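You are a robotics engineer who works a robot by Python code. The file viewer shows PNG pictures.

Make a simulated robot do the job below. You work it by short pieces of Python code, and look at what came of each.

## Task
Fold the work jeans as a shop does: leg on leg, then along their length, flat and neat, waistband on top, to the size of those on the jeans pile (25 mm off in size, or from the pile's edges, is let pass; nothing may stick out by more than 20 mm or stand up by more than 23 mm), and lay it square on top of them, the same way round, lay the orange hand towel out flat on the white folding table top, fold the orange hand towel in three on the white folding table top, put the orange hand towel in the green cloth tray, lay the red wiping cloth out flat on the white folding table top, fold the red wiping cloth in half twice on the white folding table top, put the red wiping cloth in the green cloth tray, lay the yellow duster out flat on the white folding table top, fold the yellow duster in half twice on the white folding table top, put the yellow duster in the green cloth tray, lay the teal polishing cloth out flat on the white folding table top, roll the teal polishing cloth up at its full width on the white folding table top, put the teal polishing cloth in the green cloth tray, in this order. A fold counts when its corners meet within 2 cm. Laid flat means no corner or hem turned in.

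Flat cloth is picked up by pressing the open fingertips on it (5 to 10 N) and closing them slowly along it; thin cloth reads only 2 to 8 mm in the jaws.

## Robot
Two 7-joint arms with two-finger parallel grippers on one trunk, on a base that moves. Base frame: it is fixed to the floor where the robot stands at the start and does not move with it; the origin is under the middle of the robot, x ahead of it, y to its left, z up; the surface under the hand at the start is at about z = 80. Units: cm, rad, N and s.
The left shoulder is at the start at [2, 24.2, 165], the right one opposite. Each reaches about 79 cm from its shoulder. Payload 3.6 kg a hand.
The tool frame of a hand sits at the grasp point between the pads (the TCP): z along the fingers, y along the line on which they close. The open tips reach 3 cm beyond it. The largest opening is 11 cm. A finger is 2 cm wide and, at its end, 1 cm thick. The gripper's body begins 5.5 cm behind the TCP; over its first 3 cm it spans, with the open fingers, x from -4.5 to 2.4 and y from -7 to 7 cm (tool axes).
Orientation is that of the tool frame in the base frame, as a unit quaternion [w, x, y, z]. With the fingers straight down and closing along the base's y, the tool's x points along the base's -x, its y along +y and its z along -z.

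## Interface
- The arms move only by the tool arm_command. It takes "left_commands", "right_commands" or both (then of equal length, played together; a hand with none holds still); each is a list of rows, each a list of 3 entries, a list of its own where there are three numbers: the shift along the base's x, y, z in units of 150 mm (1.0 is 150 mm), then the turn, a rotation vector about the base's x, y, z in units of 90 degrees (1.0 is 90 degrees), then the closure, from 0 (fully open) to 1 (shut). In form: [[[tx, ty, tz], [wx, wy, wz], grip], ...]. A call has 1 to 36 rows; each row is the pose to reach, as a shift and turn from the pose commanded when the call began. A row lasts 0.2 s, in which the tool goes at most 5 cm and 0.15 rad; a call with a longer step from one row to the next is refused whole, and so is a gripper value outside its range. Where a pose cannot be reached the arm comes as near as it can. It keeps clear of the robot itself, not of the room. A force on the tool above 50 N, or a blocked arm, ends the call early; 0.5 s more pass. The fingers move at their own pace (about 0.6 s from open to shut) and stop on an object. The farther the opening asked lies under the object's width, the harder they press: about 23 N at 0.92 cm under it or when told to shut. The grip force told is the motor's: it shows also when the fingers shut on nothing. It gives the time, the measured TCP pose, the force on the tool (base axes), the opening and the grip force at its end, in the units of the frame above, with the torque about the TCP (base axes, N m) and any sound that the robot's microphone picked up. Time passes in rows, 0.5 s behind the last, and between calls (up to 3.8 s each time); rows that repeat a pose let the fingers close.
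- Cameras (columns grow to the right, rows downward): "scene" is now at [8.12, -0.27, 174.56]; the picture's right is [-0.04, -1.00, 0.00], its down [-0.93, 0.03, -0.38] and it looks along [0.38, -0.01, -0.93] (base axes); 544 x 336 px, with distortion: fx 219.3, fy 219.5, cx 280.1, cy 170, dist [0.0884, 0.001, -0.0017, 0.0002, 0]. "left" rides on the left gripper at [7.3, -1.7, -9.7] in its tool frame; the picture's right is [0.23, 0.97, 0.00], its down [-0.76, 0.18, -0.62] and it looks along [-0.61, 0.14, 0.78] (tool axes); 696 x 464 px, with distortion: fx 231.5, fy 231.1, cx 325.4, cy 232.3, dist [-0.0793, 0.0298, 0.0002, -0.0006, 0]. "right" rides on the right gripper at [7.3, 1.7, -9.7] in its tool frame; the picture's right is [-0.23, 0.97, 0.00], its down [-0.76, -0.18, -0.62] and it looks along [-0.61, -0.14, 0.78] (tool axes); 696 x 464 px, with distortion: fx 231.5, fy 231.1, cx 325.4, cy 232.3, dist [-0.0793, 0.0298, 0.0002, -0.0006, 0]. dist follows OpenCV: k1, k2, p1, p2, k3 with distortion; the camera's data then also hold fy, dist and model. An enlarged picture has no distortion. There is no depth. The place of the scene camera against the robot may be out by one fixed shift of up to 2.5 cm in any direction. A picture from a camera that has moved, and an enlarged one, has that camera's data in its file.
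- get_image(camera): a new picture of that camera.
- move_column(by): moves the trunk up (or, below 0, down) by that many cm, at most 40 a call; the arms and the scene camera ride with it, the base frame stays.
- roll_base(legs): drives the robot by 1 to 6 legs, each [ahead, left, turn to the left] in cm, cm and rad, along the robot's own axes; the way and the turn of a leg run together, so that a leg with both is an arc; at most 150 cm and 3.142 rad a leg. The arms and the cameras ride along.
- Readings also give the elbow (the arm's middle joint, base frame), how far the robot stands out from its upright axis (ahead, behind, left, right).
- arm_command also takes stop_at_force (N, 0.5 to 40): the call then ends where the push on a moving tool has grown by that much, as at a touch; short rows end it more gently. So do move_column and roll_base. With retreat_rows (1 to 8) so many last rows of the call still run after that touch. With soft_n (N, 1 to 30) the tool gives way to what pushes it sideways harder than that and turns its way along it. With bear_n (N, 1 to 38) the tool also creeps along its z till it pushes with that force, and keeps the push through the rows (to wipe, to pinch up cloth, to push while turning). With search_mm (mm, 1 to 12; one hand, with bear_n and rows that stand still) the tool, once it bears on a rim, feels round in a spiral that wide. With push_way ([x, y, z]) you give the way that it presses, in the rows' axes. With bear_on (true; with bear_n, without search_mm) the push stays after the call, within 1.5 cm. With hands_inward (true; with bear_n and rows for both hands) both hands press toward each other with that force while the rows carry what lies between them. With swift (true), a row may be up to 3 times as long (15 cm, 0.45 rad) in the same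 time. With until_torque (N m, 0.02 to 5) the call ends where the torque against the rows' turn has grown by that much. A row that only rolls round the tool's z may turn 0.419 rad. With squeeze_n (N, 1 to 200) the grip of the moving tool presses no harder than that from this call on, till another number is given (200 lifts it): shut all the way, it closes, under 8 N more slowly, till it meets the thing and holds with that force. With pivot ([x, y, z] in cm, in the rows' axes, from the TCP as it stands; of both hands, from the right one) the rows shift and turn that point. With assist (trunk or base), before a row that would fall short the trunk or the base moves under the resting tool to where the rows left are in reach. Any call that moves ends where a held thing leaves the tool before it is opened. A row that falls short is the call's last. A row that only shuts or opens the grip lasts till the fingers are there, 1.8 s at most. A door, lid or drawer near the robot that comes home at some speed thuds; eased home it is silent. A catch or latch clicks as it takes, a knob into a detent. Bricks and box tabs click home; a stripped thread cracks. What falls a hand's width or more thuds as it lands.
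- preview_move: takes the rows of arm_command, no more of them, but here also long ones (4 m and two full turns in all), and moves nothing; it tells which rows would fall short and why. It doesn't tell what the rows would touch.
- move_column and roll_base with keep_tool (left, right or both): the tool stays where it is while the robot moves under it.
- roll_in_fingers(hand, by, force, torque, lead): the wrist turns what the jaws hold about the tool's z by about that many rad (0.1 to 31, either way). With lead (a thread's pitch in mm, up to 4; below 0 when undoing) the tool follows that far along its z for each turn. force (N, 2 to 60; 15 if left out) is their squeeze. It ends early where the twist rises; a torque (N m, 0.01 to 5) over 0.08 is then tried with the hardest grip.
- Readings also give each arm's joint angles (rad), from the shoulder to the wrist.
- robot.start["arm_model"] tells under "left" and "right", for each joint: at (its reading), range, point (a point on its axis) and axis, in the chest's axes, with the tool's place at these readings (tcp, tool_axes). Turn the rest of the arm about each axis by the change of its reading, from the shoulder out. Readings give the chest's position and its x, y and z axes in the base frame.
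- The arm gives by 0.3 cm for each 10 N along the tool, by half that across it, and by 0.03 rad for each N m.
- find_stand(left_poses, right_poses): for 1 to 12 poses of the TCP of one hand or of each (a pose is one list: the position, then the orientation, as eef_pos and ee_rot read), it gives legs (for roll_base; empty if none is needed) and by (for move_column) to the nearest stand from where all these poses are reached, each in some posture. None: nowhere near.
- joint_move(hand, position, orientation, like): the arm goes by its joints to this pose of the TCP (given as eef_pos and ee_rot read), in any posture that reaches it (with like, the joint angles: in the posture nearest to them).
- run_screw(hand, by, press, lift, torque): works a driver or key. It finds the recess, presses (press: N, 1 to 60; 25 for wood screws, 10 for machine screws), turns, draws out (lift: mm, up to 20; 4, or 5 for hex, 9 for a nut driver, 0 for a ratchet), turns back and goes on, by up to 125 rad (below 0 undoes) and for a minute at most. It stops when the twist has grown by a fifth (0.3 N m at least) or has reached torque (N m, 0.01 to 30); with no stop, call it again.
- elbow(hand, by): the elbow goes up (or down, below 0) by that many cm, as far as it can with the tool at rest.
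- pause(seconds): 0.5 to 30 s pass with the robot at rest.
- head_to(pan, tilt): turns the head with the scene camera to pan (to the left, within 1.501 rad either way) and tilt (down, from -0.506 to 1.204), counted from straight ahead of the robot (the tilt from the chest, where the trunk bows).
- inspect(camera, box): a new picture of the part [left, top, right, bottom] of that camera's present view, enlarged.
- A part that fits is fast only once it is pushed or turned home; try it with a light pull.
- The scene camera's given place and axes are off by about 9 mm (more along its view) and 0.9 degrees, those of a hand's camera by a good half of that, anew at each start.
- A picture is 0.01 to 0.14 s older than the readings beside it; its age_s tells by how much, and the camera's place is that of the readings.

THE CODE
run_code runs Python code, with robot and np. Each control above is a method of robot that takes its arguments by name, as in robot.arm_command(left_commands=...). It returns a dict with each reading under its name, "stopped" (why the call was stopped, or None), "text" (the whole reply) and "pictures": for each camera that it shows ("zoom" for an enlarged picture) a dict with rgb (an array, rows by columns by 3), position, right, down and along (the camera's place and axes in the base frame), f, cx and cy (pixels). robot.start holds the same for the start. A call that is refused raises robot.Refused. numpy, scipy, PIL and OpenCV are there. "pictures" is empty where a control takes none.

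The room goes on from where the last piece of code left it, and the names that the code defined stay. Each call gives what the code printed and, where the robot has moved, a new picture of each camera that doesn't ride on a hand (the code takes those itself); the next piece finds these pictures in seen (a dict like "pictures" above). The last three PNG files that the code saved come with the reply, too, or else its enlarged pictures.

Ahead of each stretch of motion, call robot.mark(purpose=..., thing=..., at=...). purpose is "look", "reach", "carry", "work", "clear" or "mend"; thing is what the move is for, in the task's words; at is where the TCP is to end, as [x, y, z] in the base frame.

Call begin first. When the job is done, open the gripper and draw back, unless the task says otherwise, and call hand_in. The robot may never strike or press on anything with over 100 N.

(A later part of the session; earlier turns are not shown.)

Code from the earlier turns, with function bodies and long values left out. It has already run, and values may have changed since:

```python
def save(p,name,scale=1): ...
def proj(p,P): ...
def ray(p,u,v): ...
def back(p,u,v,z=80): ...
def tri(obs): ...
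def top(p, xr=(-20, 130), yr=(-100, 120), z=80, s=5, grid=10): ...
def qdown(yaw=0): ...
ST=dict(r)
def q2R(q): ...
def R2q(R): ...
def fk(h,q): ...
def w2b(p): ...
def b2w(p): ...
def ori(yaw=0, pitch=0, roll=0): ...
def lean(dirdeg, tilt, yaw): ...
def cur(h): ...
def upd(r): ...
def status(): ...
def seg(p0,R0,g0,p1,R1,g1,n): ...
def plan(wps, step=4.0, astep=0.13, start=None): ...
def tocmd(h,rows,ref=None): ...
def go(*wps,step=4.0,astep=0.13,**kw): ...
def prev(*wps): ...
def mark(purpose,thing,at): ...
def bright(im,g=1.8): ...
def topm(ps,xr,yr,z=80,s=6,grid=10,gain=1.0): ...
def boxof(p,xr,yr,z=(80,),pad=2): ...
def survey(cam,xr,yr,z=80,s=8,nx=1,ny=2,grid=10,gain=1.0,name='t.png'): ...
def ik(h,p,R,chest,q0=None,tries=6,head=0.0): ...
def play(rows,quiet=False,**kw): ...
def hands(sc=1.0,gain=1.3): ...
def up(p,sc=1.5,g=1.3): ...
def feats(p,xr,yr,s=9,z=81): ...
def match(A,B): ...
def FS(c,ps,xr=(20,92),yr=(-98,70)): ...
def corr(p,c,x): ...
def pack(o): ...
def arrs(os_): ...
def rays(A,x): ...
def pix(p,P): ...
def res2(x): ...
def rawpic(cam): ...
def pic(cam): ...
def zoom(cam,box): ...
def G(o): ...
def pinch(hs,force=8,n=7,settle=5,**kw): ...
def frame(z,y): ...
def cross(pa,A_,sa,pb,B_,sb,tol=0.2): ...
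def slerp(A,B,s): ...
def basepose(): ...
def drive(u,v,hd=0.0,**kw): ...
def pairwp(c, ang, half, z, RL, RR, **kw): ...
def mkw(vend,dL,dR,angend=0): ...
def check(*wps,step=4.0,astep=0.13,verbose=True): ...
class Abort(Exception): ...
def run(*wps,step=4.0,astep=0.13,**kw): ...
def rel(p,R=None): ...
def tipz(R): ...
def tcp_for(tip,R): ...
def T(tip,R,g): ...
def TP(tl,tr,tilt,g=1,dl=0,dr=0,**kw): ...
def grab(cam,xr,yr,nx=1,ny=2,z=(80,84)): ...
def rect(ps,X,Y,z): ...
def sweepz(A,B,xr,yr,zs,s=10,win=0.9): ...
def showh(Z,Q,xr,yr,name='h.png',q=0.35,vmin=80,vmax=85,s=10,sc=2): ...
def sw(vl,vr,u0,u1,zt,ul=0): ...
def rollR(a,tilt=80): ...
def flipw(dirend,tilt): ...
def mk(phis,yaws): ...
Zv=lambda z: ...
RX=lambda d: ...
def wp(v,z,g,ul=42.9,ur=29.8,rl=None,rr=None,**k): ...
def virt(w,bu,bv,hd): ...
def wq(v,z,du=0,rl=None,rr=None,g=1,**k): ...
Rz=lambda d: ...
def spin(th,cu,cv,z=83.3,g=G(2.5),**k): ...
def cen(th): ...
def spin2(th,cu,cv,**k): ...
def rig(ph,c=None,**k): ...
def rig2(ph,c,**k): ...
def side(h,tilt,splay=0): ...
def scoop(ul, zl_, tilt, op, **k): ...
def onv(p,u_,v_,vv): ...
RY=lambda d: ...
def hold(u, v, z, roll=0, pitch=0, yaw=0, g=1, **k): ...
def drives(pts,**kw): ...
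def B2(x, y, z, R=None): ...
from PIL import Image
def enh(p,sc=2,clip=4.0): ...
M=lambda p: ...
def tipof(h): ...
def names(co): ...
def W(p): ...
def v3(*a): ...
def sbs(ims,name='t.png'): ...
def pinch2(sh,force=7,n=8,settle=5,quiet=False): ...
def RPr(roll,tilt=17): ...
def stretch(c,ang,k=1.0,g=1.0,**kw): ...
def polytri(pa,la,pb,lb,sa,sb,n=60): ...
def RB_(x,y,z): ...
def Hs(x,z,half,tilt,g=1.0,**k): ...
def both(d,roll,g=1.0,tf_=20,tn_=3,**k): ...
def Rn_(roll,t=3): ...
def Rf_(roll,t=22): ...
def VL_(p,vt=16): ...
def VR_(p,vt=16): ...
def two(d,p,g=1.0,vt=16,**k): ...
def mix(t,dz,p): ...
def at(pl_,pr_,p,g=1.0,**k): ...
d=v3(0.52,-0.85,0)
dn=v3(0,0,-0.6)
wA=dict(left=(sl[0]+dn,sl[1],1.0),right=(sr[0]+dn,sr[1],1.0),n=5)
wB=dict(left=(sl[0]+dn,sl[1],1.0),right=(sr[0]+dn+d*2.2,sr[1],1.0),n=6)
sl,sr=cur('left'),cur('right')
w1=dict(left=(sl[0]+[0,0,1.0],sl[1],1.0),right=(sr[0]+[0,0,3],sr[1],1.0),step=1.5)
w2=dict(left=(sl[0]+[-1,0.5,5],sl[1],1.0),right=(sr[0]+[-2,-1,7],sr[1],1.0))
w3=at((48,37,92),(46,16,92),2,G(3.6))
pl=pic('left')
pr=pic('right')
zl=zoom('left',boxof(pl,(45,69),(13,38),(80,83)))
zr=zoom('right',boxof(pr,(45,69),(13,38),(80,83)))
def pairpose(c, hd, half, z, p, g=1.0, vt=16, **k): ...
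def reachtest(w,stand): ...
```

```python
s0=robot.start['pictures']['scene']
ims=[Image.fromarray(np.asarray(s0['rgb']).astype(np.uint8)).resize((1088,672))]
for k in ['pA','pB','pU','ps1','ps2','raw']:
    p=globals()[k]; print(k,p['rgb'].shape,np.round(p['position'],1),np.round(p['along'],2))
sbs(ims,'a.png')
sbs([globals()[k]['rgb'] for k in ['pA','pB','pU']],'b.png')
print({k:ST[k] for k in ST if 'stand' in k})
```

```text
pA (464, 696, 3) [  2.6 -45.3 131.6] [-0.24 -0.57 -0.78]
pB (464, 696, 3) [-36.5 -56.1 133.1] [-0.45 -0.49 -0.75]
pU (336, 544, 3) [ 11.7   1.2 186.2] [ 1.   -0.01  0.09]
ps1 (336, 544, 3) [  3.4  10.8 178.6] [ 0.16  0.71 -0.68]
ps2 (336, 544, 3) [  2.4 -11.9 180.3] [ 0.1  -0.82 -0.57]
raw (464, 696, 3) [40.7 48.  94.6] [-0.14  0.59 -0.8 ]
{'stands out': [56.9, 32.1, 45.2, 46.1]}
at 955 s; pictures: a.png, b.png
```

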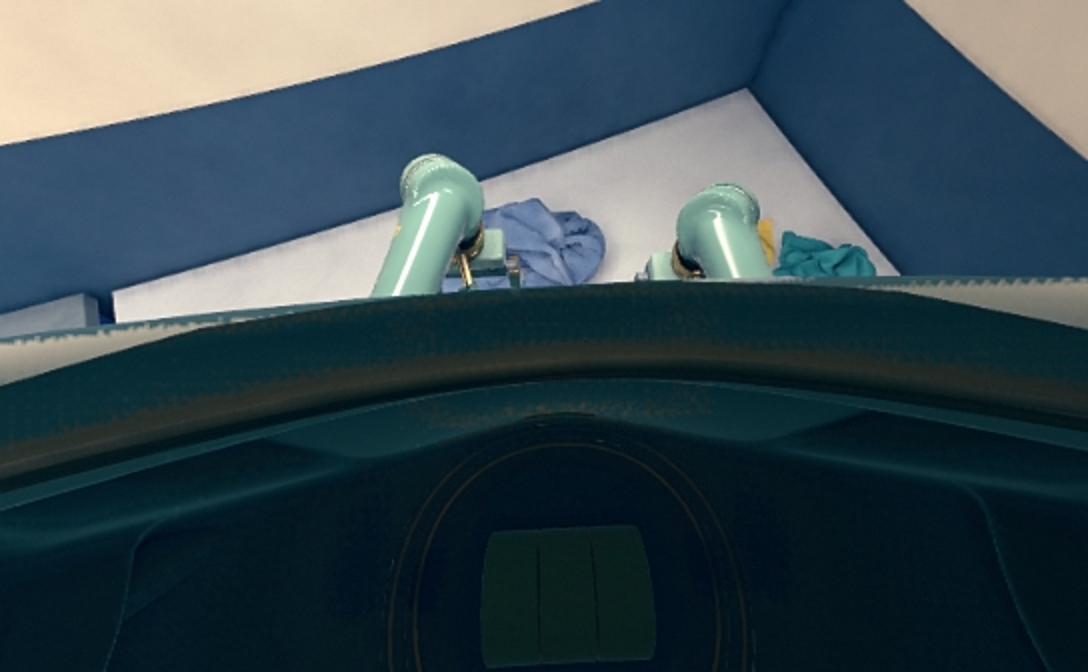

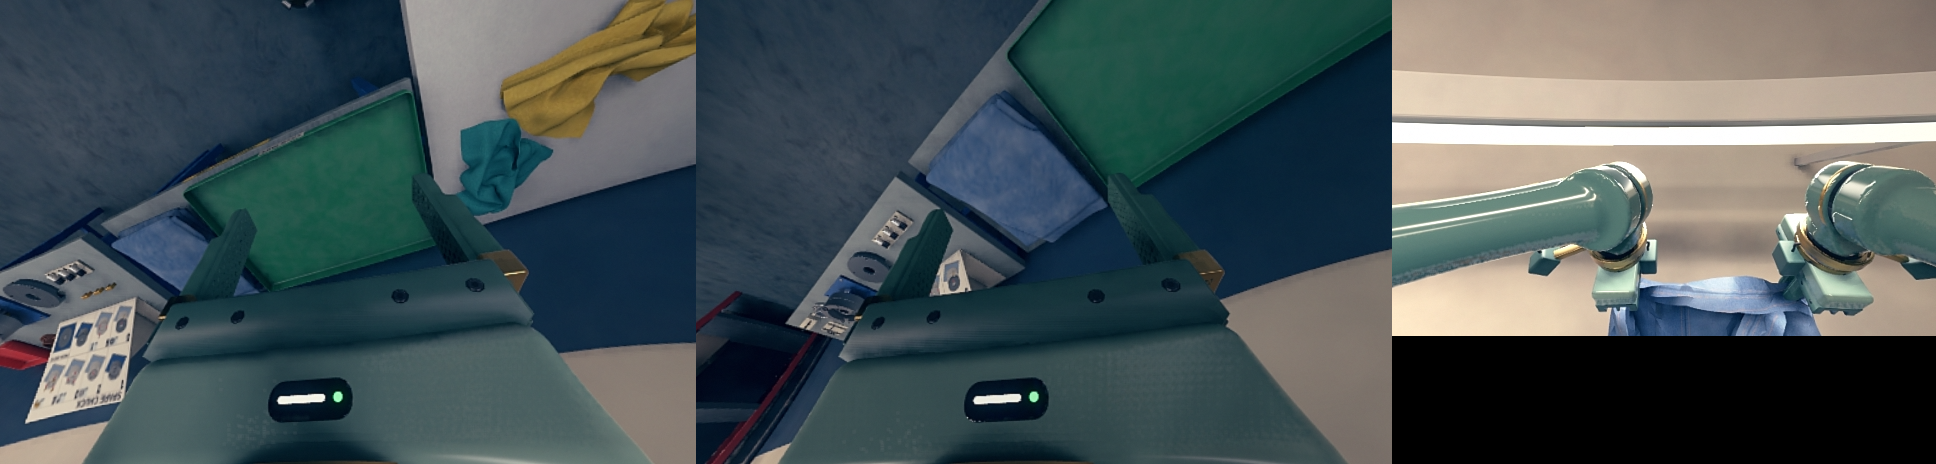

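```python
HD=-4.0
def at2(pl_,pr_,p,g=1.0,vt=13,**k): return dict(left=T(v3(*pl_),VL_(p,vt),g),right=T(v3(*pr_),VR_(p,vt),g),**k)
mark('reach','red wiping cloth',(50.2,21,83.3))
run(at2((50.6,33.4,85.5),(49.7,20.3,85.5),-5,G(3.6)),at2((51.0,32.7,82.6),(50.1,21.0,82.6),-6,G(3.6),step=2))
print(tipof('left'),tipof('right'))
pl=pic('left'); pr=pic('right')
zl=zoom('left',boxof(pl,(45,57),(28,38),(80,84))); zr=zoom('right',boxof(pr,(44,56),(15,26),(80,84)))
sbs([enh(zl,1.2,2.5),enh(zr,1.2,2.5)],'b.png')
sbs([topm([pl,zl],(44,58),(26,40),80.6,40,1,1.4),topm([pr,zr],(44,58),(14,28),80.6,40,1,1.4)],'c.png')
```

```text
> stops so far: 1
left p [50.6 33.2 85.6] z [ 0.08 -0.24 -0.97] y [ 0.99 -0.07  0.1 ] F [ 0.1 -0.5  0.5] open 3.59 gf 0.0 q [ 1.13  0.36 -1.44  1.23 -2.27  1.33  1.87] elb [ 28.  55. 112.]
right p [50.  20.6 85.6] z [ 0.11  0.22 -0.97] y [-0.99  0.07 -0.1 ] F [-0.6 -0.4  0.8] open 3.6 gf 0.0 q [ 1.1   0.32 -1.46  1.34 -2.45  1.34  2.38] elb [ 33.  -8. 111.]
base [-0.7 20.1] 0.092 chest [  2.5  20.8 126.7] stands [57.7, 32.1, 39.5, 38.2] t 956.1 stopped None
[50.81404804 32.50494673 82.6846808 ] [50.31695494 21.20352896 82.70043397]
at 956 s; pictures: scene, b.png, c.png
```

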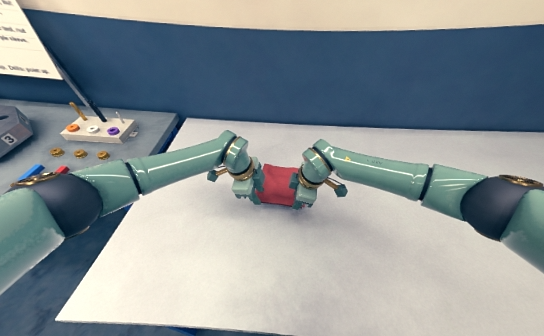

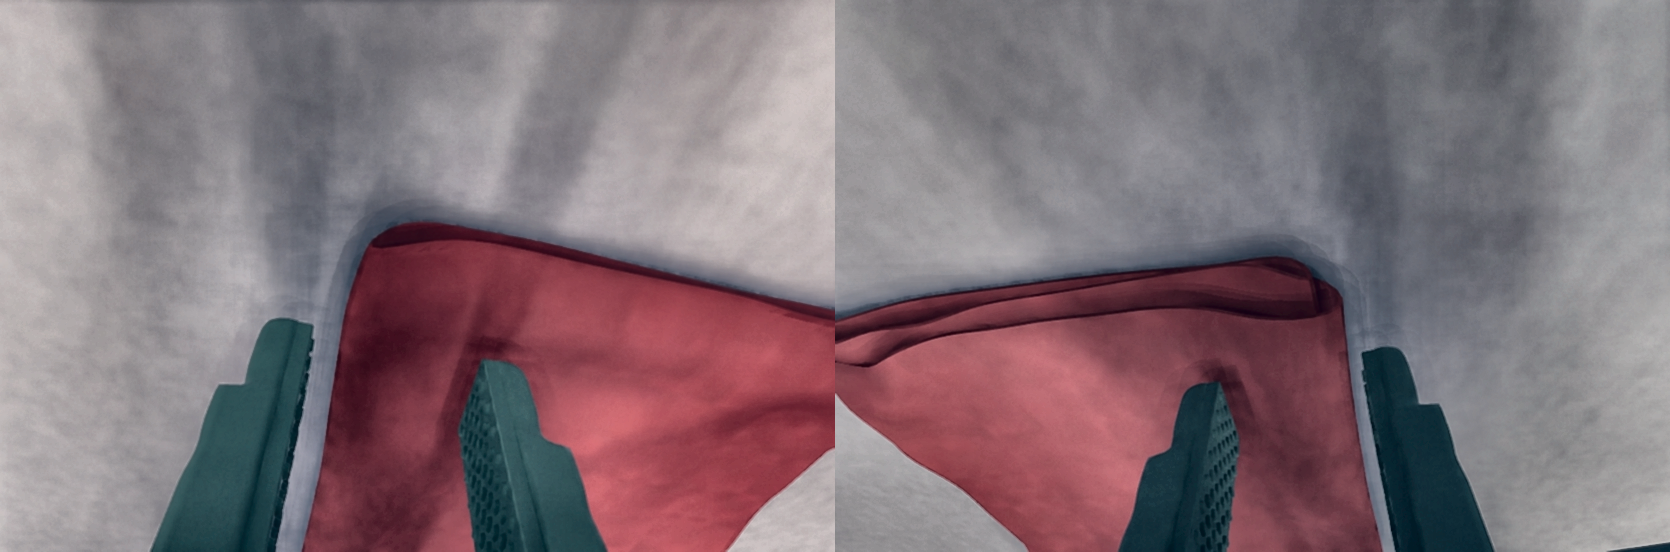

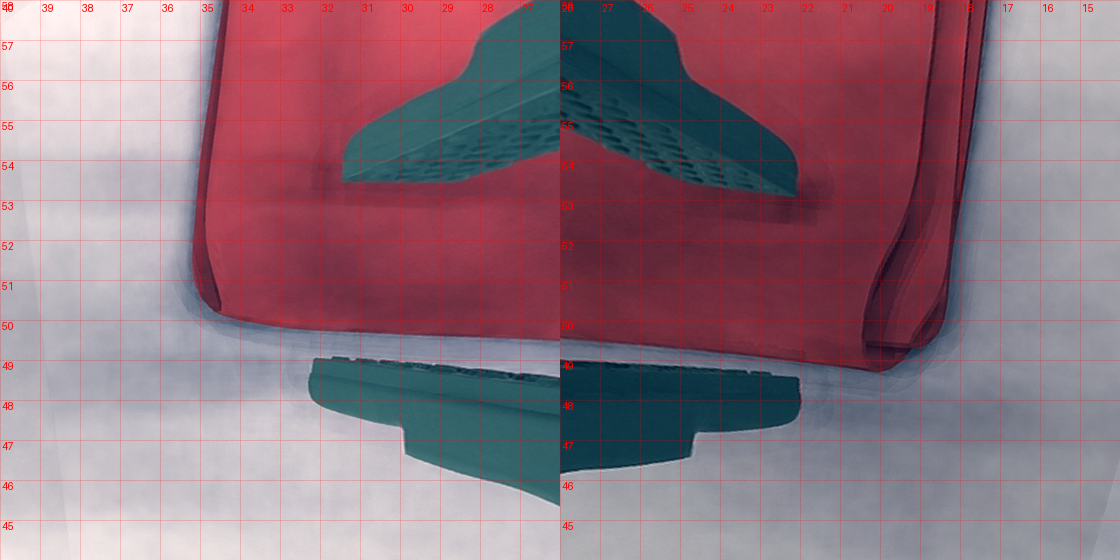

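```python
run(at2((51.1,32.9,81.0),(50.05,20.8,81.0),-6,G(3.6),step=1))
sh=Rz(HD).apply([1.45,0,0])
pinch2({'left':sh,'right':sh},force=6.5)
print(tipof('left'),tipof('right'))
pl=pic('left'); pr=pic('right')
zl=zoom('left',boxof(pl,(47,68),(24,38),(80,84))); zr=zoom('right',boxof(pr,(46,68),(14,28),(80,84)))
sbs([enh(zl,1.2,2.5),enh(zr,1.2,2.5)],'b.png')
```

```text
> stops so far: 1
left p [50.9 33.7 84.2] z [ 0.09 -0.23 -0.97] y [ 0.99 -0.07  0.11] F [0.8 0.6 0.3] open 3.59 gf 0.2 q [ 1.1   0.35 -1.44  1.18 -2.27  1.29  1.85] elb [ 27.  55. 111.]
right p [49.6 20.  83.8] z [ 0.12  0.22 -0.97] y [-0.99  0.07 -0.11] F [-0.1 -0.3  0. ] open 3.6 gf 0.1 q [ 1.06  0.33 -1.46  1.33 -2.48  1.3   2.4 ] elb [ 33.  -8. 110.]
base [-0.7 20.1] 0.092 chest [  2.6  20.8 126.7] stands [58.0, 32.1, 39.2, 38.3] t 957.0 stopped None
  > stops so far: 1
left p [52.4 33.3 83.5] z [ 0.1  -0.24 -0.97] y [ 0.99 -0.07  0.12] F [-1.8 -0.6  8.5] open 0.88 gf 22.2 q [ 1.11  0.29 -1.43  1.06 -2.25  1.27  1.78] elb [ 28.  53. 111.]
right p [51.  20.2 83.6] z [ 0.13  0.23 -0.97] y [-0.99  0.07 -0.11] F [-1.5  0.3  6.3] open 0.71 gf 19.6 q [ 1.07  0.3  -1.44  1.24 -2.44  1.28  2.34] elb [ 33.  -7. 110.]
base [-0.7 20.1] 0.092 chest [  2.4  20.7 126.6] stands [59.4, 32.1, 37.4, 37.5] t 960.0 stopped None
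[52.67928327 32.59404185 80.6196495 ] [51.40474866 20.89371937 80.74159757]
at 960 s; pictures: scene, b.png
```

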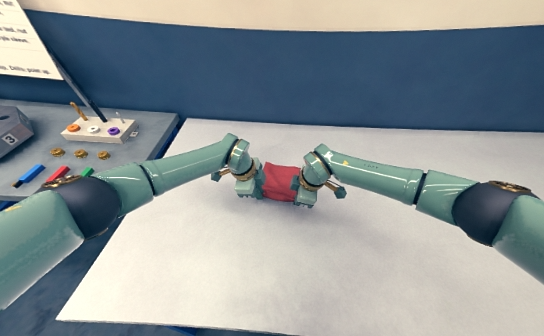

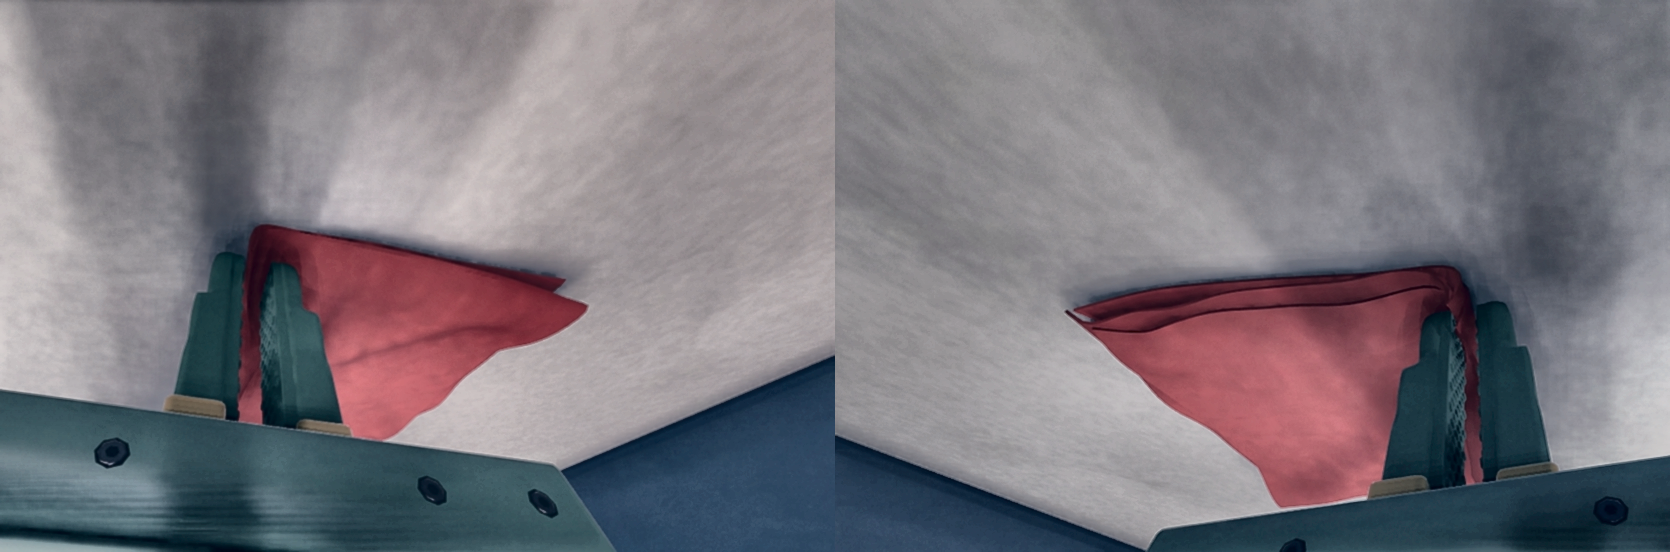

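```python
tl,tr_=tipof('left'),tipof('right'); cen=(tl+tr_)/2; half=np.linalg.norm((tl-tr_)[:2])/2; hd0=-np.degrees(np.arctan2((tl-tr_)[0],(tl-tr_)[1])); print(cen,half,hd0)
mark('carry','red wiping cloth',(7,-79,84))
run(pairpose(cen[:2]+[0,0],hd0,half,84,-8,vt=13,step=2),pairpose(cen[:2]+[0.5,0],-5,half+0.1,94,-16,vt=13,step=3),pairpose(cen[:2]+[0,0],-5,half+0.1,106,-25,vt=13))
a,b=hands()
p=pic('scene'); zs=zoom('scene',boxof(p,(44,60),(14,40),(88,108))); sbs([enh(zs,1.5,2)],'a.png')
```

```text
[52.04201596 26.74388061 80.68062353] 5.884768148272123 -6.216807356033401
  > stops so far: 1
left p [ 51.4  33.4 108.4] z [ 0.39 -0.25 -0.89] y [ 0.91 -0.08  0.42] F [-0.3  0.6 -0.5] open 0.47 gf 23.2 q [ 1.44  0.57 -1.34  1.78 -2.41  1.54  2.08] elb [ 28.  62. 122.]
right p [ 50.4  20.3 108.1] z [ 0.43  0.18 -0.89] y [-0.9   0.09 -0.42] F [0.9 0.3 0. ] open 0.55 gf 15.3 q [ 1.51  0.46 -1.45  1.85 -2.63  1.72  2.58] elb [ 37. -12. 123.]
base [-0.7 20.1] 0.092 chest [  2.6  20.7 126.8] stands [56.6, 32.1, 45.5, 41.3] t 962.2 stopped None
at 964 s; pictures: scene, hands.png, a.png
```

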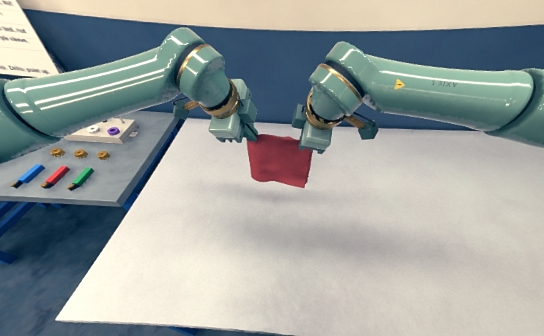

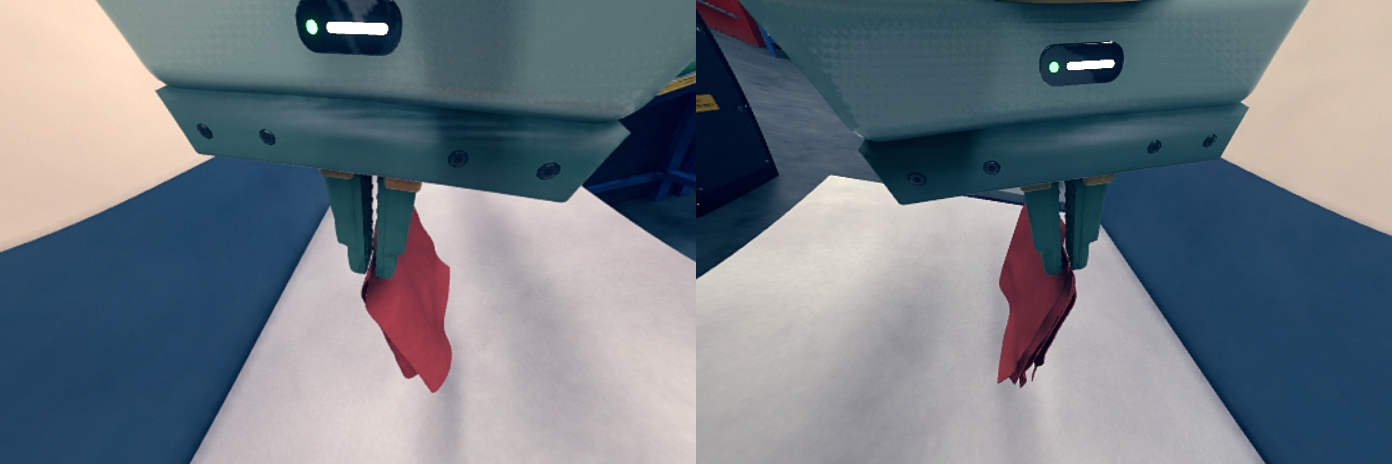

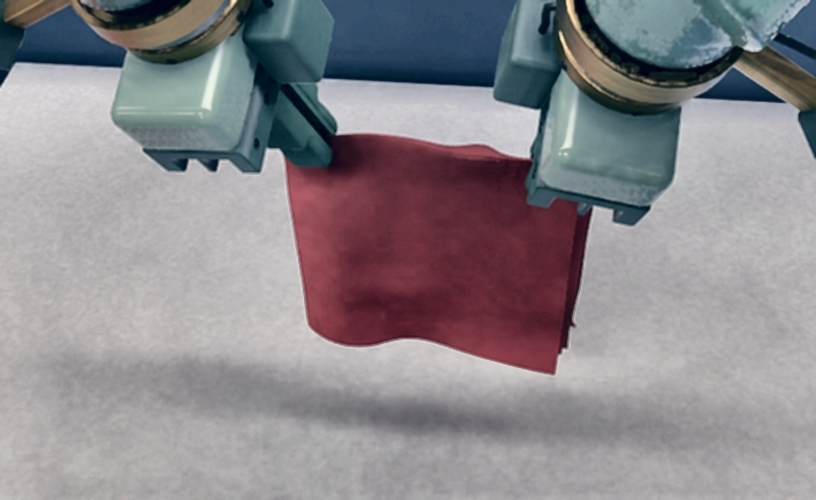

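```python
drives([(-13,-2,-68),(-12.5,-19,-80)])
print(tipof('left'),tipof('right'))
ps=survey('scene',(-45,30),(-102,-48),z=80.5,s=11,nx=2,ny=1,grid=5,gain=1.3,name='a.png')
a,b=hands()
```

```text
left p [  3. -70. 108.] z [-0.23 -0.4  -0.89] y [-0.02 -0.91  0.42] F [-0.8 -0.6  0.9] open 0.46 gf 23.4 q [ 1.44  0.57 -1.34  1.78 -2.41  1.54  2.08] elb [ 30. -45. 122.]
right p [-10.4 -69.9 108.1] z [ 0.21 -0.41 -0.89] y [ 0.03  0.91 -0.42] F [0.4 1.  0.3] open 0.51 gf 15.0 q [ 1.51  0.46 -1.45  1.85 -2.63  1.71  2.58] elb [-43. -58. 122.]
base [-12.9 -19. ] -1.415 chest [-12.8 -21.9 126.8] stands [56.6, 32.0, 45.5, 41.4] t 970.8 stopped None
[  2.27121355 -71.22154016 105.35933347] [ -9.73412137 -71.17751783 105.4828943 ]
at 973 s; pictures: scene, a.png, hands.png
```

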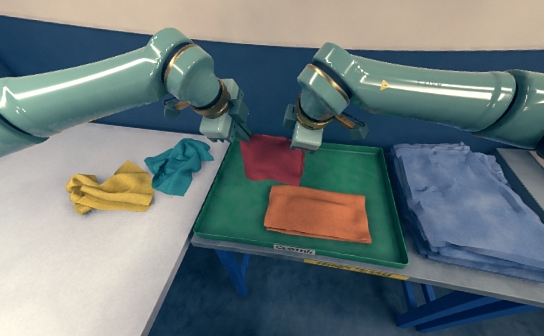

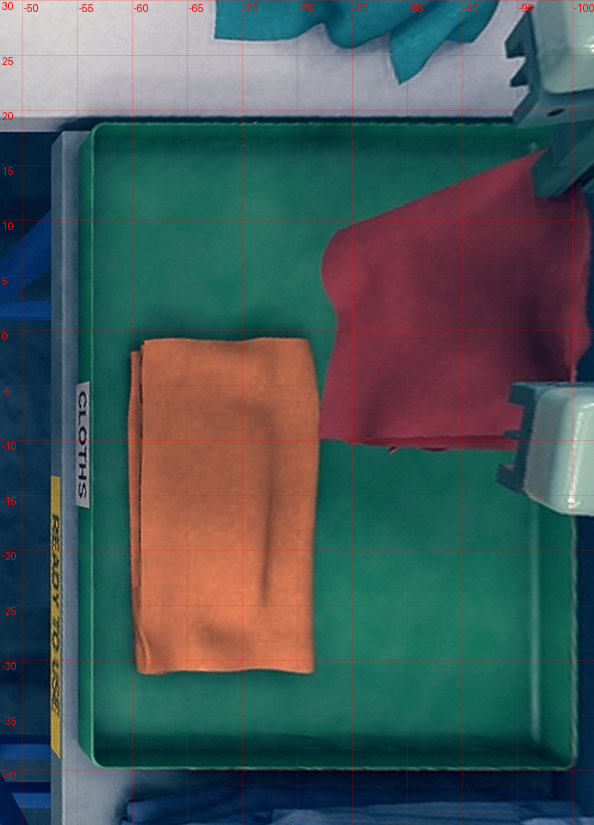

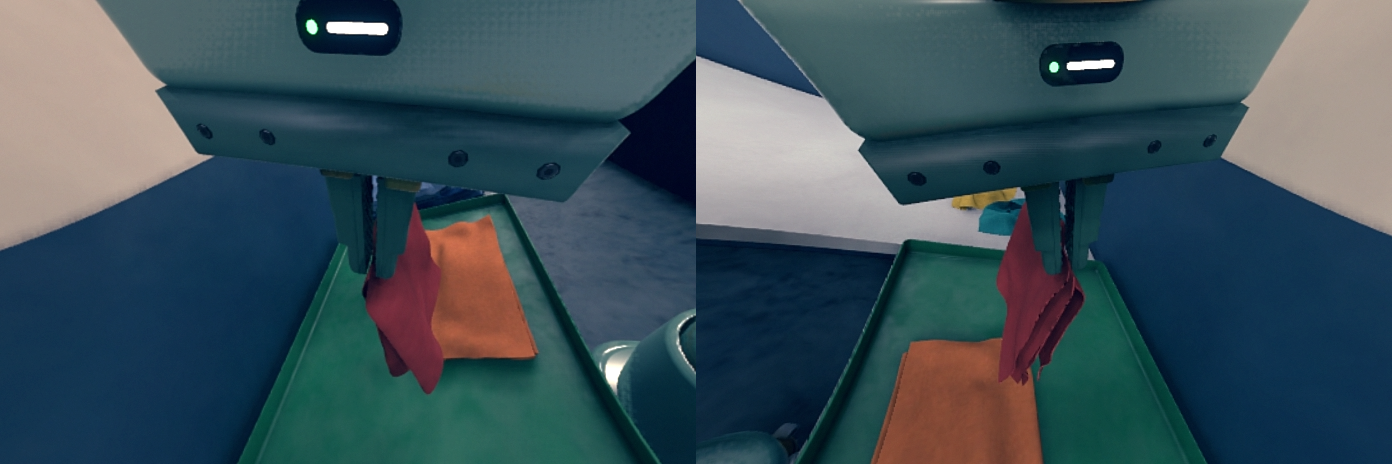

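```python
sbs([topm([a],(-20,25),(-102,-50),80.5,12,5,1.5),topm([b],(-20,25),(-102,-50),80.5,12,5,1.5)],'c.png')
hf=half+0.1
def laypath(u,v0,v1,p0,p1,vt=14):
    return [pairpose((u-1,v0+3),-90,hf,101,p0+4,vt=vt),pairpose((u,v0),-90,hf,96.3,p0,vt=vt,step=2.5),
            pairpose((u,v0+(v1-v0)*0.30),-90,hf,92.3,p0+(p1-p0)*0.3,vt=vt,step=1.8),
            pairpose((u,v0+(v1-v0)*0.85),-90,hf,83.8,p0+(p1-p0)*0.85,vt=vt,step=1.8),
            pairpose((u,v1),-90,hf,81.9,p1,vt=vt,step=1.2)]
for (u,v0,p0,p1) in [(6.5,-93,-55,-30),(6.5,-93,-62,-32),(6.5,-92,-55,-30),(5.5,-93,-58,-30)]:
    print(u,v0,p0,p1,check(*laypath(u,v0,-79,p0,p1)))
```

```text
6.5 -93 -55 -30 True
PREVIEW(21 rows): right hand would fall short: row 8, 9 (row 8: joint 5, 7 at its end (1 is at the shoulder); short by 1.8 cm and 0.035 rad; another posture of the arm reaches the last pose; with assist the robot looks for a place from which the rows are in reach)
6.5 -93 -62 -32 False
6.5 -92 -55 -30 True
5.5 -93 -58 -30 True
at 973 s; pictures: scene, c.png
```

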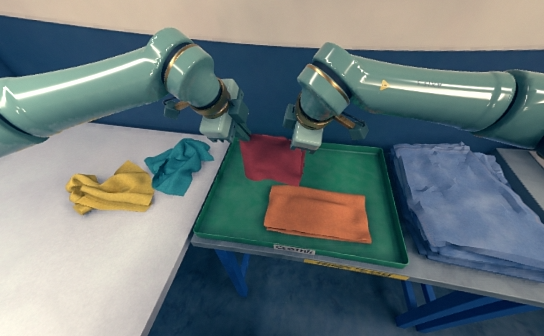

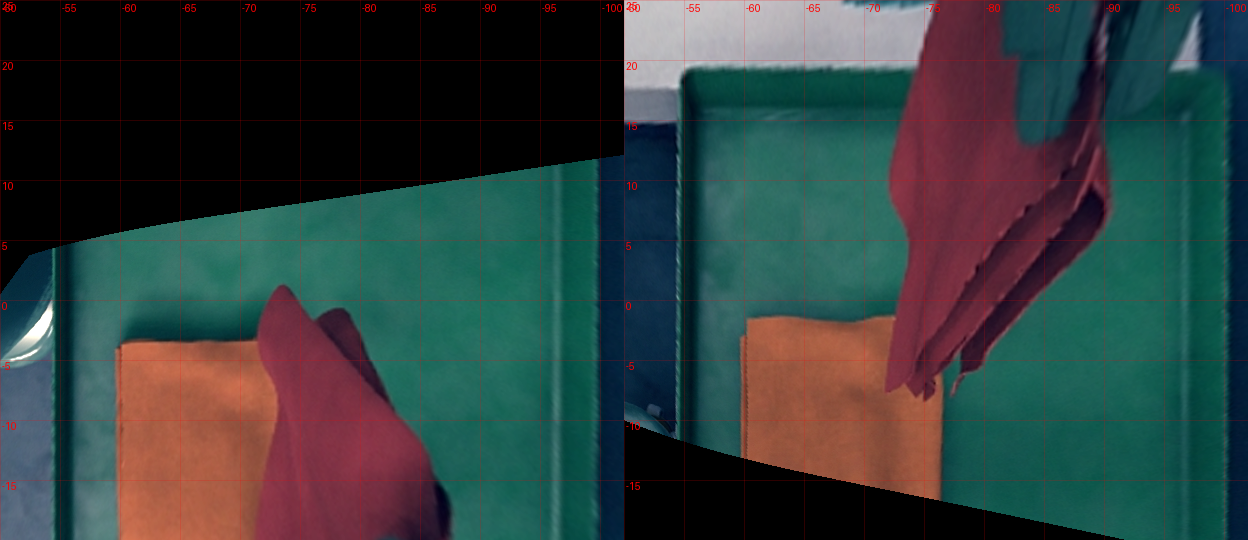

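```python
LP=laypath(5.8,-92,-78.8,-52,-26)
print(check(*LP))
LP[1]=pairpose((5.8,-92),-90,hf,98,-52,vt=14,step=2.5)
run(*LP[:2])
print(tipof('left'),tipof('right'))
a,b=hands()
p=pic('scene'); zs=zoom('scene',boxof(p,(-8,20),(-100,-72),(80,98))); sbs([enh(zs,1.5,2)],'a.png')
```

```text
True
  > stops so far: 1
left p [ 12.6 -89.8 100. ] z [-0.24 -0.76 -0.6 ] y [ 0.   -0.62  0.79] F [ 0.3 -0.8 -0.6] open 0.46 gf 23.8 q [ 1.22  0.3  -1.11  0.82 -2.21  0.66  1.54] elb [ 23. -47. 115.]
right p [ -0.7 -89.6  99.8] z [ 0.24 -0.76 -0.6 ] y [ 0.    0.62 -0.79] F [ 0.4  0.6 -1.5] open 0.52 gf 14.7 q [ 1.35 -0.09 -1.54  0.66 -2.82  0.83  2.61] elb [-26. -56. 118.]
base [-12.9 -19. ] -1.415 chest [-12.7 -21.9 126.8] stands [77.2, 32.0, 38.6, 30.0] t 974.9 stopped None
[ 11.87928518 -92.05423599  98.18476241] [ 6.25339930e-02 -9.19212133e+01  9.79801207e+01]
at 976 s; pictures: scene, hands.png, a.png
```

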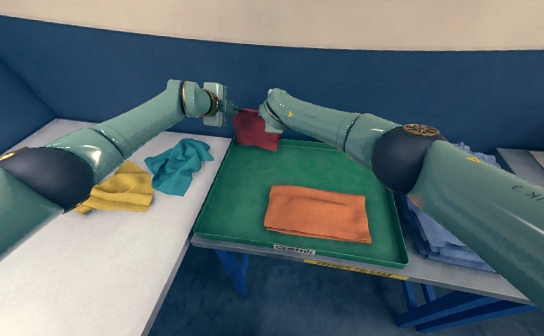

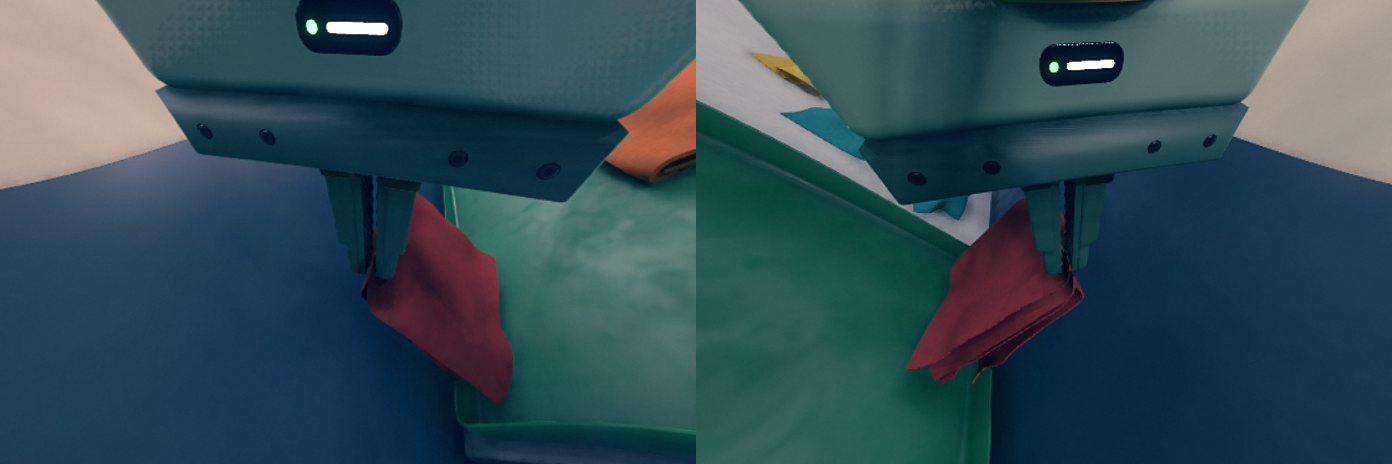

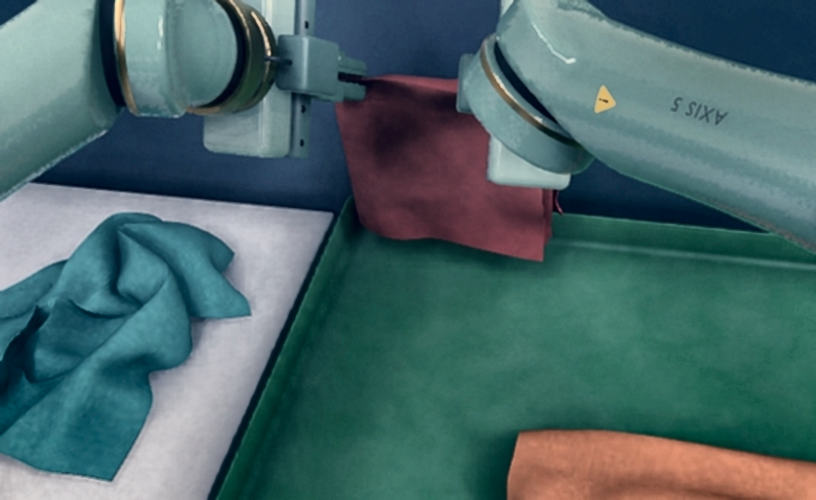

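```python
print(tri([(b,484,94),(zs,543/1.5,261/1.5)]))
print(tri([(b,416,80),(zs,562/1.5,213/1.5)]))
print(tri([(a,695-502,463-403),(zs,368/1.5,233/1.5)]))
```

```text
(array([ -0.98054816, -89.54875517,  84.05145344]), [np.float64(0.6580004532880905), np.float64(0.6580004532880734)])
(array([ -1.44861872, -95.42878084,  84.12435192]), [np.float64(0.47267698796674085), np.float64(0.4726769879667322)])
(array([ 14.5622628 , -93.04848679,  82.77886193]), [np.float64(0.3551630109697035), np.float64(0.3551630109697097)])
at 976 s; pictures: none, as the robot has not moved
```

```python
u_=5.3
LP=[pairpose((u_,-91.7),-90,hf,94.6,-52,vt=14,step=1.5),
    pairpose((u_,-86.3),-90,hf,92.8,-46,vt=14,step=1.6),
    pairpose((u_,-83.2),-90,hf,89,-39,vt=14,step=1.6),
    pairpose((u_,-80.5),-90,hf,85,-32,vt=14,step=1.6),
    pairpose((u_,-78.8),-90,hf,82.0,-26,vt=14,step=1.2)]
run(*LP)
print(tipof('left'),tipof('right'))
a,b=hands()
p=pic('scene'); zs=zoom('scene',boxof(p,(-8,20),(-100,-72),(80,88))); sbs([enh(zs,1.5,2)],'a.png')
```

```text
> stops so far: 1
left p [ 12.  -77.4  84.8] z [-0.24 -0.43 -0.87] y [-0.   -0.9   0.44] F [-1.5 -0.2  1.9] open 0.45 gf 23.0 q [ 1.04  0.41 -1.26  1.   -2.25  0.93  1.65] elb [ 25. -43. 110.]
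right p [ -1.6 -77.5  84.6] z [ 0.24 -0.42 -0.87] y [-0.01  0.9  -0.44] F [ 1.5 -0.3  0.2] open 0.51 gf 14.6 q [ 1.16 -0.02 -1.6   0.83 -2.55  0.96  2.52] elb [-28. -54. 112.]
base [-12.9 -19. ] -1.415 chest [-12.6 -21.9 126.7] stands [65.1, 32.0, 41.6, 29.6] t 981.4 stopped None
[ 11.22872415 -78.73987168  82.14069017] [ -0.85334539 -78.79214123  81.99883742]
at 981 s; pictures: scene, hands.png, a.png
```

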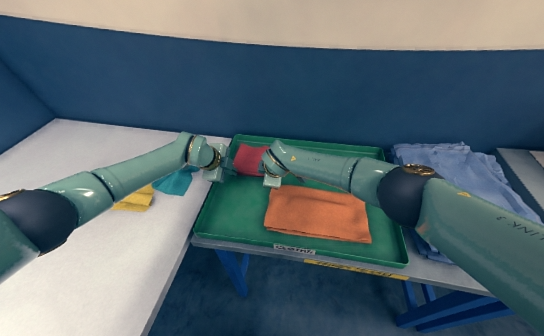

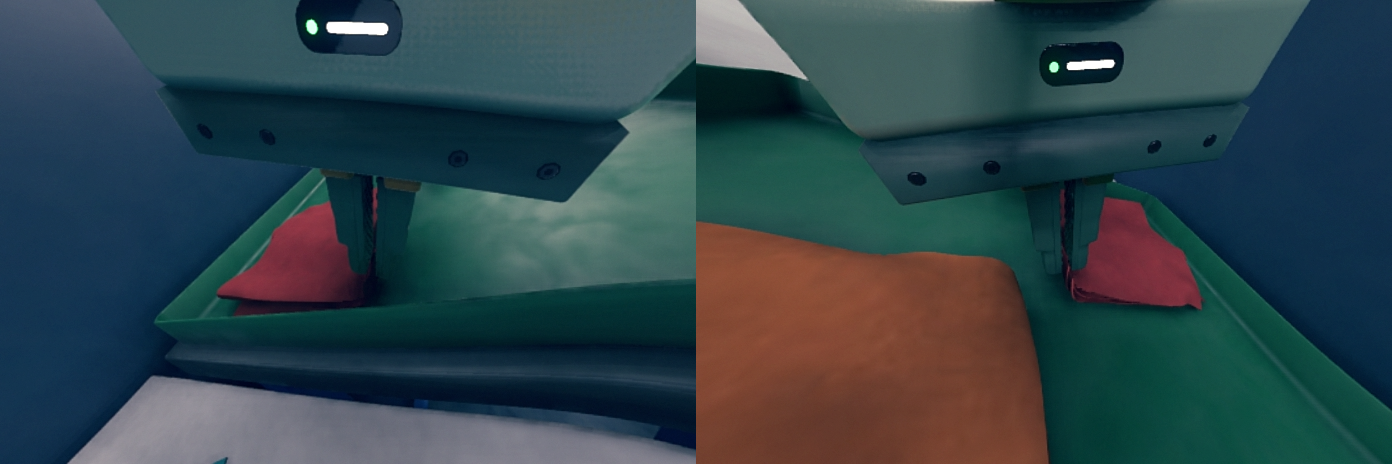

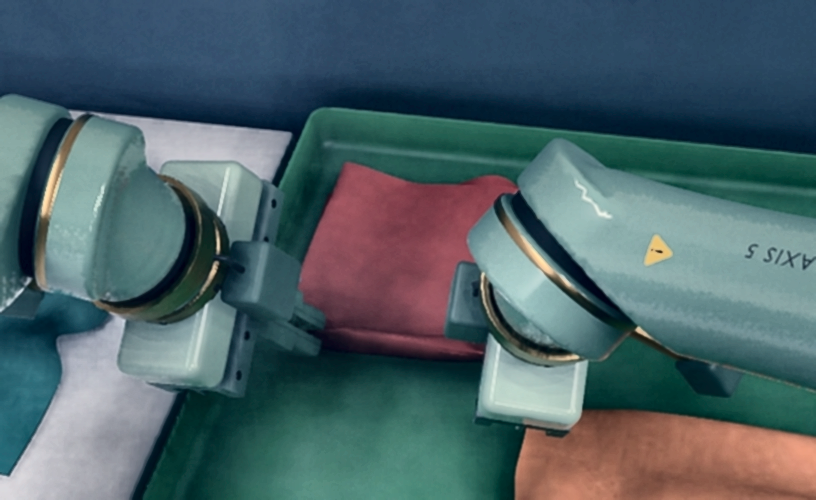

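```python
mark('clear','red wiping cloth',(5,-68,101))
run(pairpose((u_,-77.9),-90,hf,82.5,-26,g=G(2.8),vt=14,n=4),pairpose((u_,-77.0),-90,hf,86,-24,g=G(3.2),vt=14,step=1.8),pairpose((u_-1,-72),-90,hf+5,98,-20,g=G(3.2),vt=14))
pl=pic('left'); pr=pic('right')
zl=zoom('left',boxof(pl,(-6,16),(-97,-74),(80,83))); zr=zoom('right',boxof(pr,(-6,16),(-97,-74),(80,83)))
sbs([enh(zl,1.4,2.5),enh(zr,1.4,2.5)],'b.png')
sbs([topm([pl,zl],(-10,20),(-100,-70),81.5,20,5,1.6),topm([pr,zr],(-10,20),(-100,-70),81.5,20,5,1.6)],'c.png')
p=pic('scene'); zs=zoom('scene',boxof(p,(-6,17),(-98,-74),(80,83))); sbs([enh(zs,1.5,2)],'a.png')
```

```text
> stops so far: 1
left p [ 16.  -70.9 100.5] z [-0.24 -0.33 -0.91] y [ 0.   -0.94  0.34] F [-0.5  0.8 -0.1] open 3.25 gf 0.1 q [ 1.26  0.78 -1.26  1.6  -2.23  1.39  1.74] elb [ 35. -39. 118.]
right p [ -7.4 -71.1 100.6] z [ 0.24 -0.33 -0.91] y [-0.    0.94 -0.34] F [-0.9  0.7  0.3] open 3.24 gf 0.0 q [ 1.46  0.37 -1.6   1.65 -2.5   1.44  2.64] elb [-40. -58. 121.]
base [-12.9 -19. ] -1.415 chest [-12.6 -22.1 126.8] stands [60.0, 32.0, 51.6, 38.5] t 984.2 stopped None
at 984 s; pictures: scene, b.png, c.png, a.png
```

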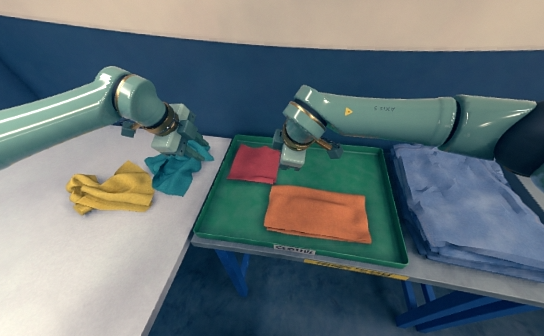

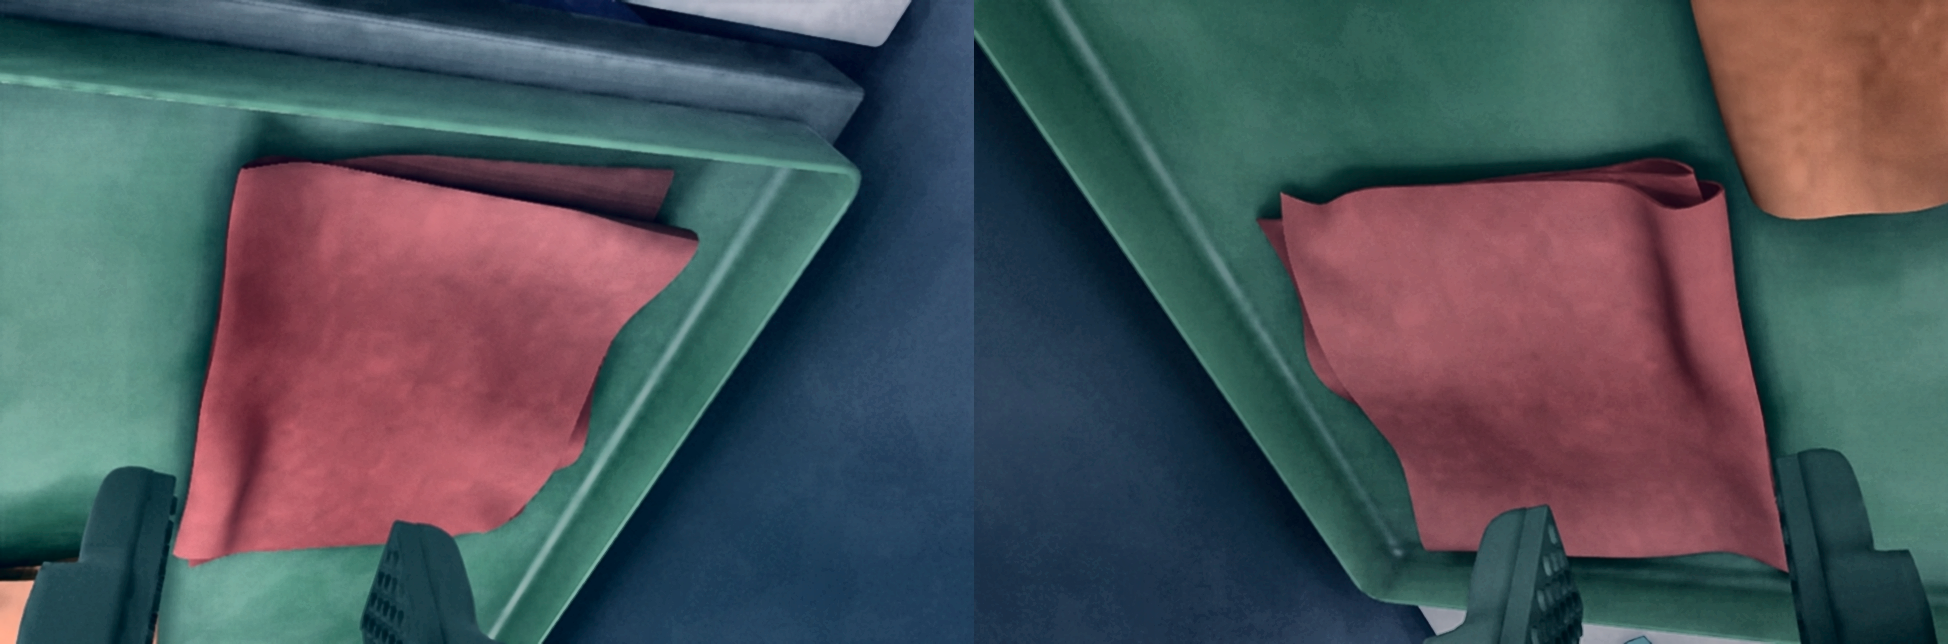

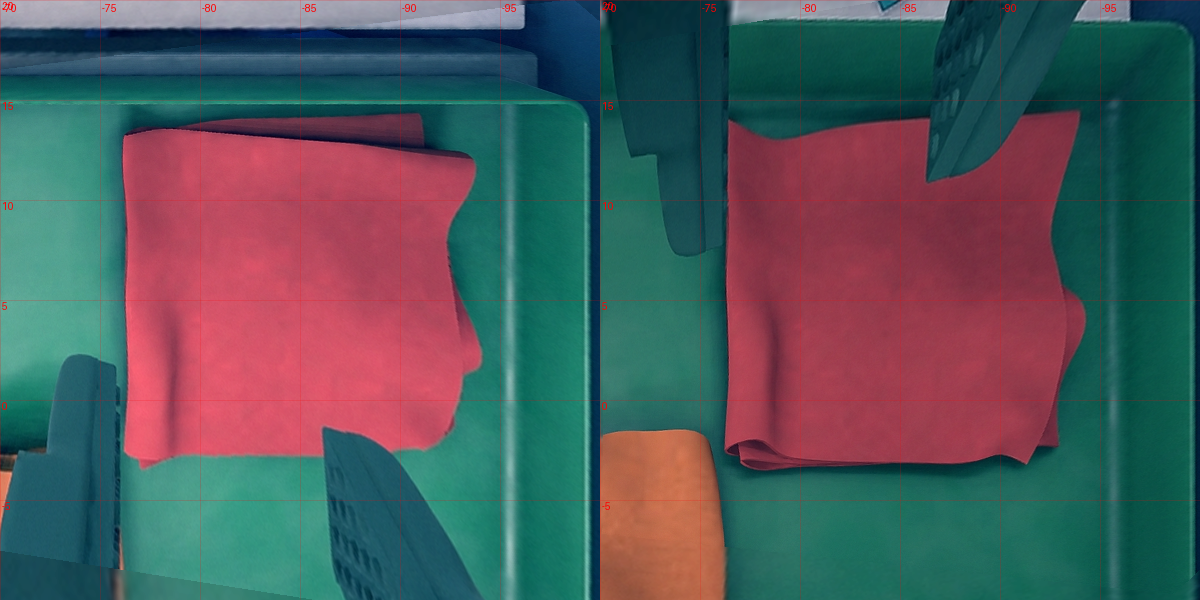

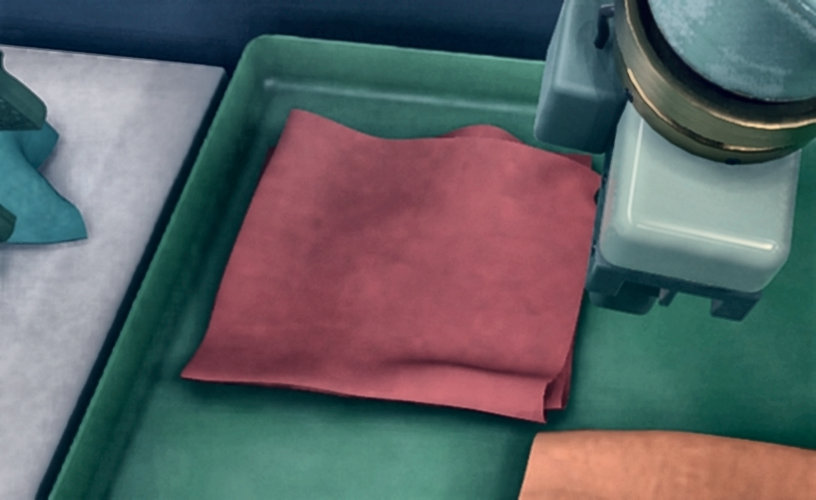

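```python
im=Image.fromarray(np.asarray(b['rgb']).astype(np.uint8)[::-1,::-1][230:330,360:530]).resize((170*7,100*7),Image.BICUBIC)
bright(np.asarray(im),2.0).save('a.png')
zr2=zoom('right',boxof(pr,(-6,2),(-95,-87),(80.5,83))); 
zs2=zoom('scene',boxof(p,(-5,5),(-96,-86),(80.5,83)))
sbs([enh(zr2,1.2,3),enh(zs2,1.4,3)],'b.png')
print(tri([(zr,(1282-974)/1.4,192/1.4),(zs,601/1.5,174/1.5)]))
print(tri([(zr,(1258-974)/1.4,219/1.4),(zs,592/1.5,155/1.5)]))
print(tri([(zl,698/1.4,240/1.4),(zr,(1420-974)/1.4,548/1.4)]), back(zl,673/1.4,171/1.4,81.0))
```

```text
(array([ -0.9782132 , -95.07508328,  77.52889517]), [np.float64(0.09899698700147783), np.float64(0.0989969870014816)])
(array([ -0.34936685, -96.11405754,  78.0554464 ]), [np.float64(0.07465629896363545), np.float64(0.07465629896366209)])
(array([ 12.67761988, -92.55424205,  82.78103547]), [np.float64(0.20090457850632826), np.float64(0.20090457850634091)]) [ 14.09145695 -91.4083094   81.        ]
at 984 s; pictures: a.png, b.png
```

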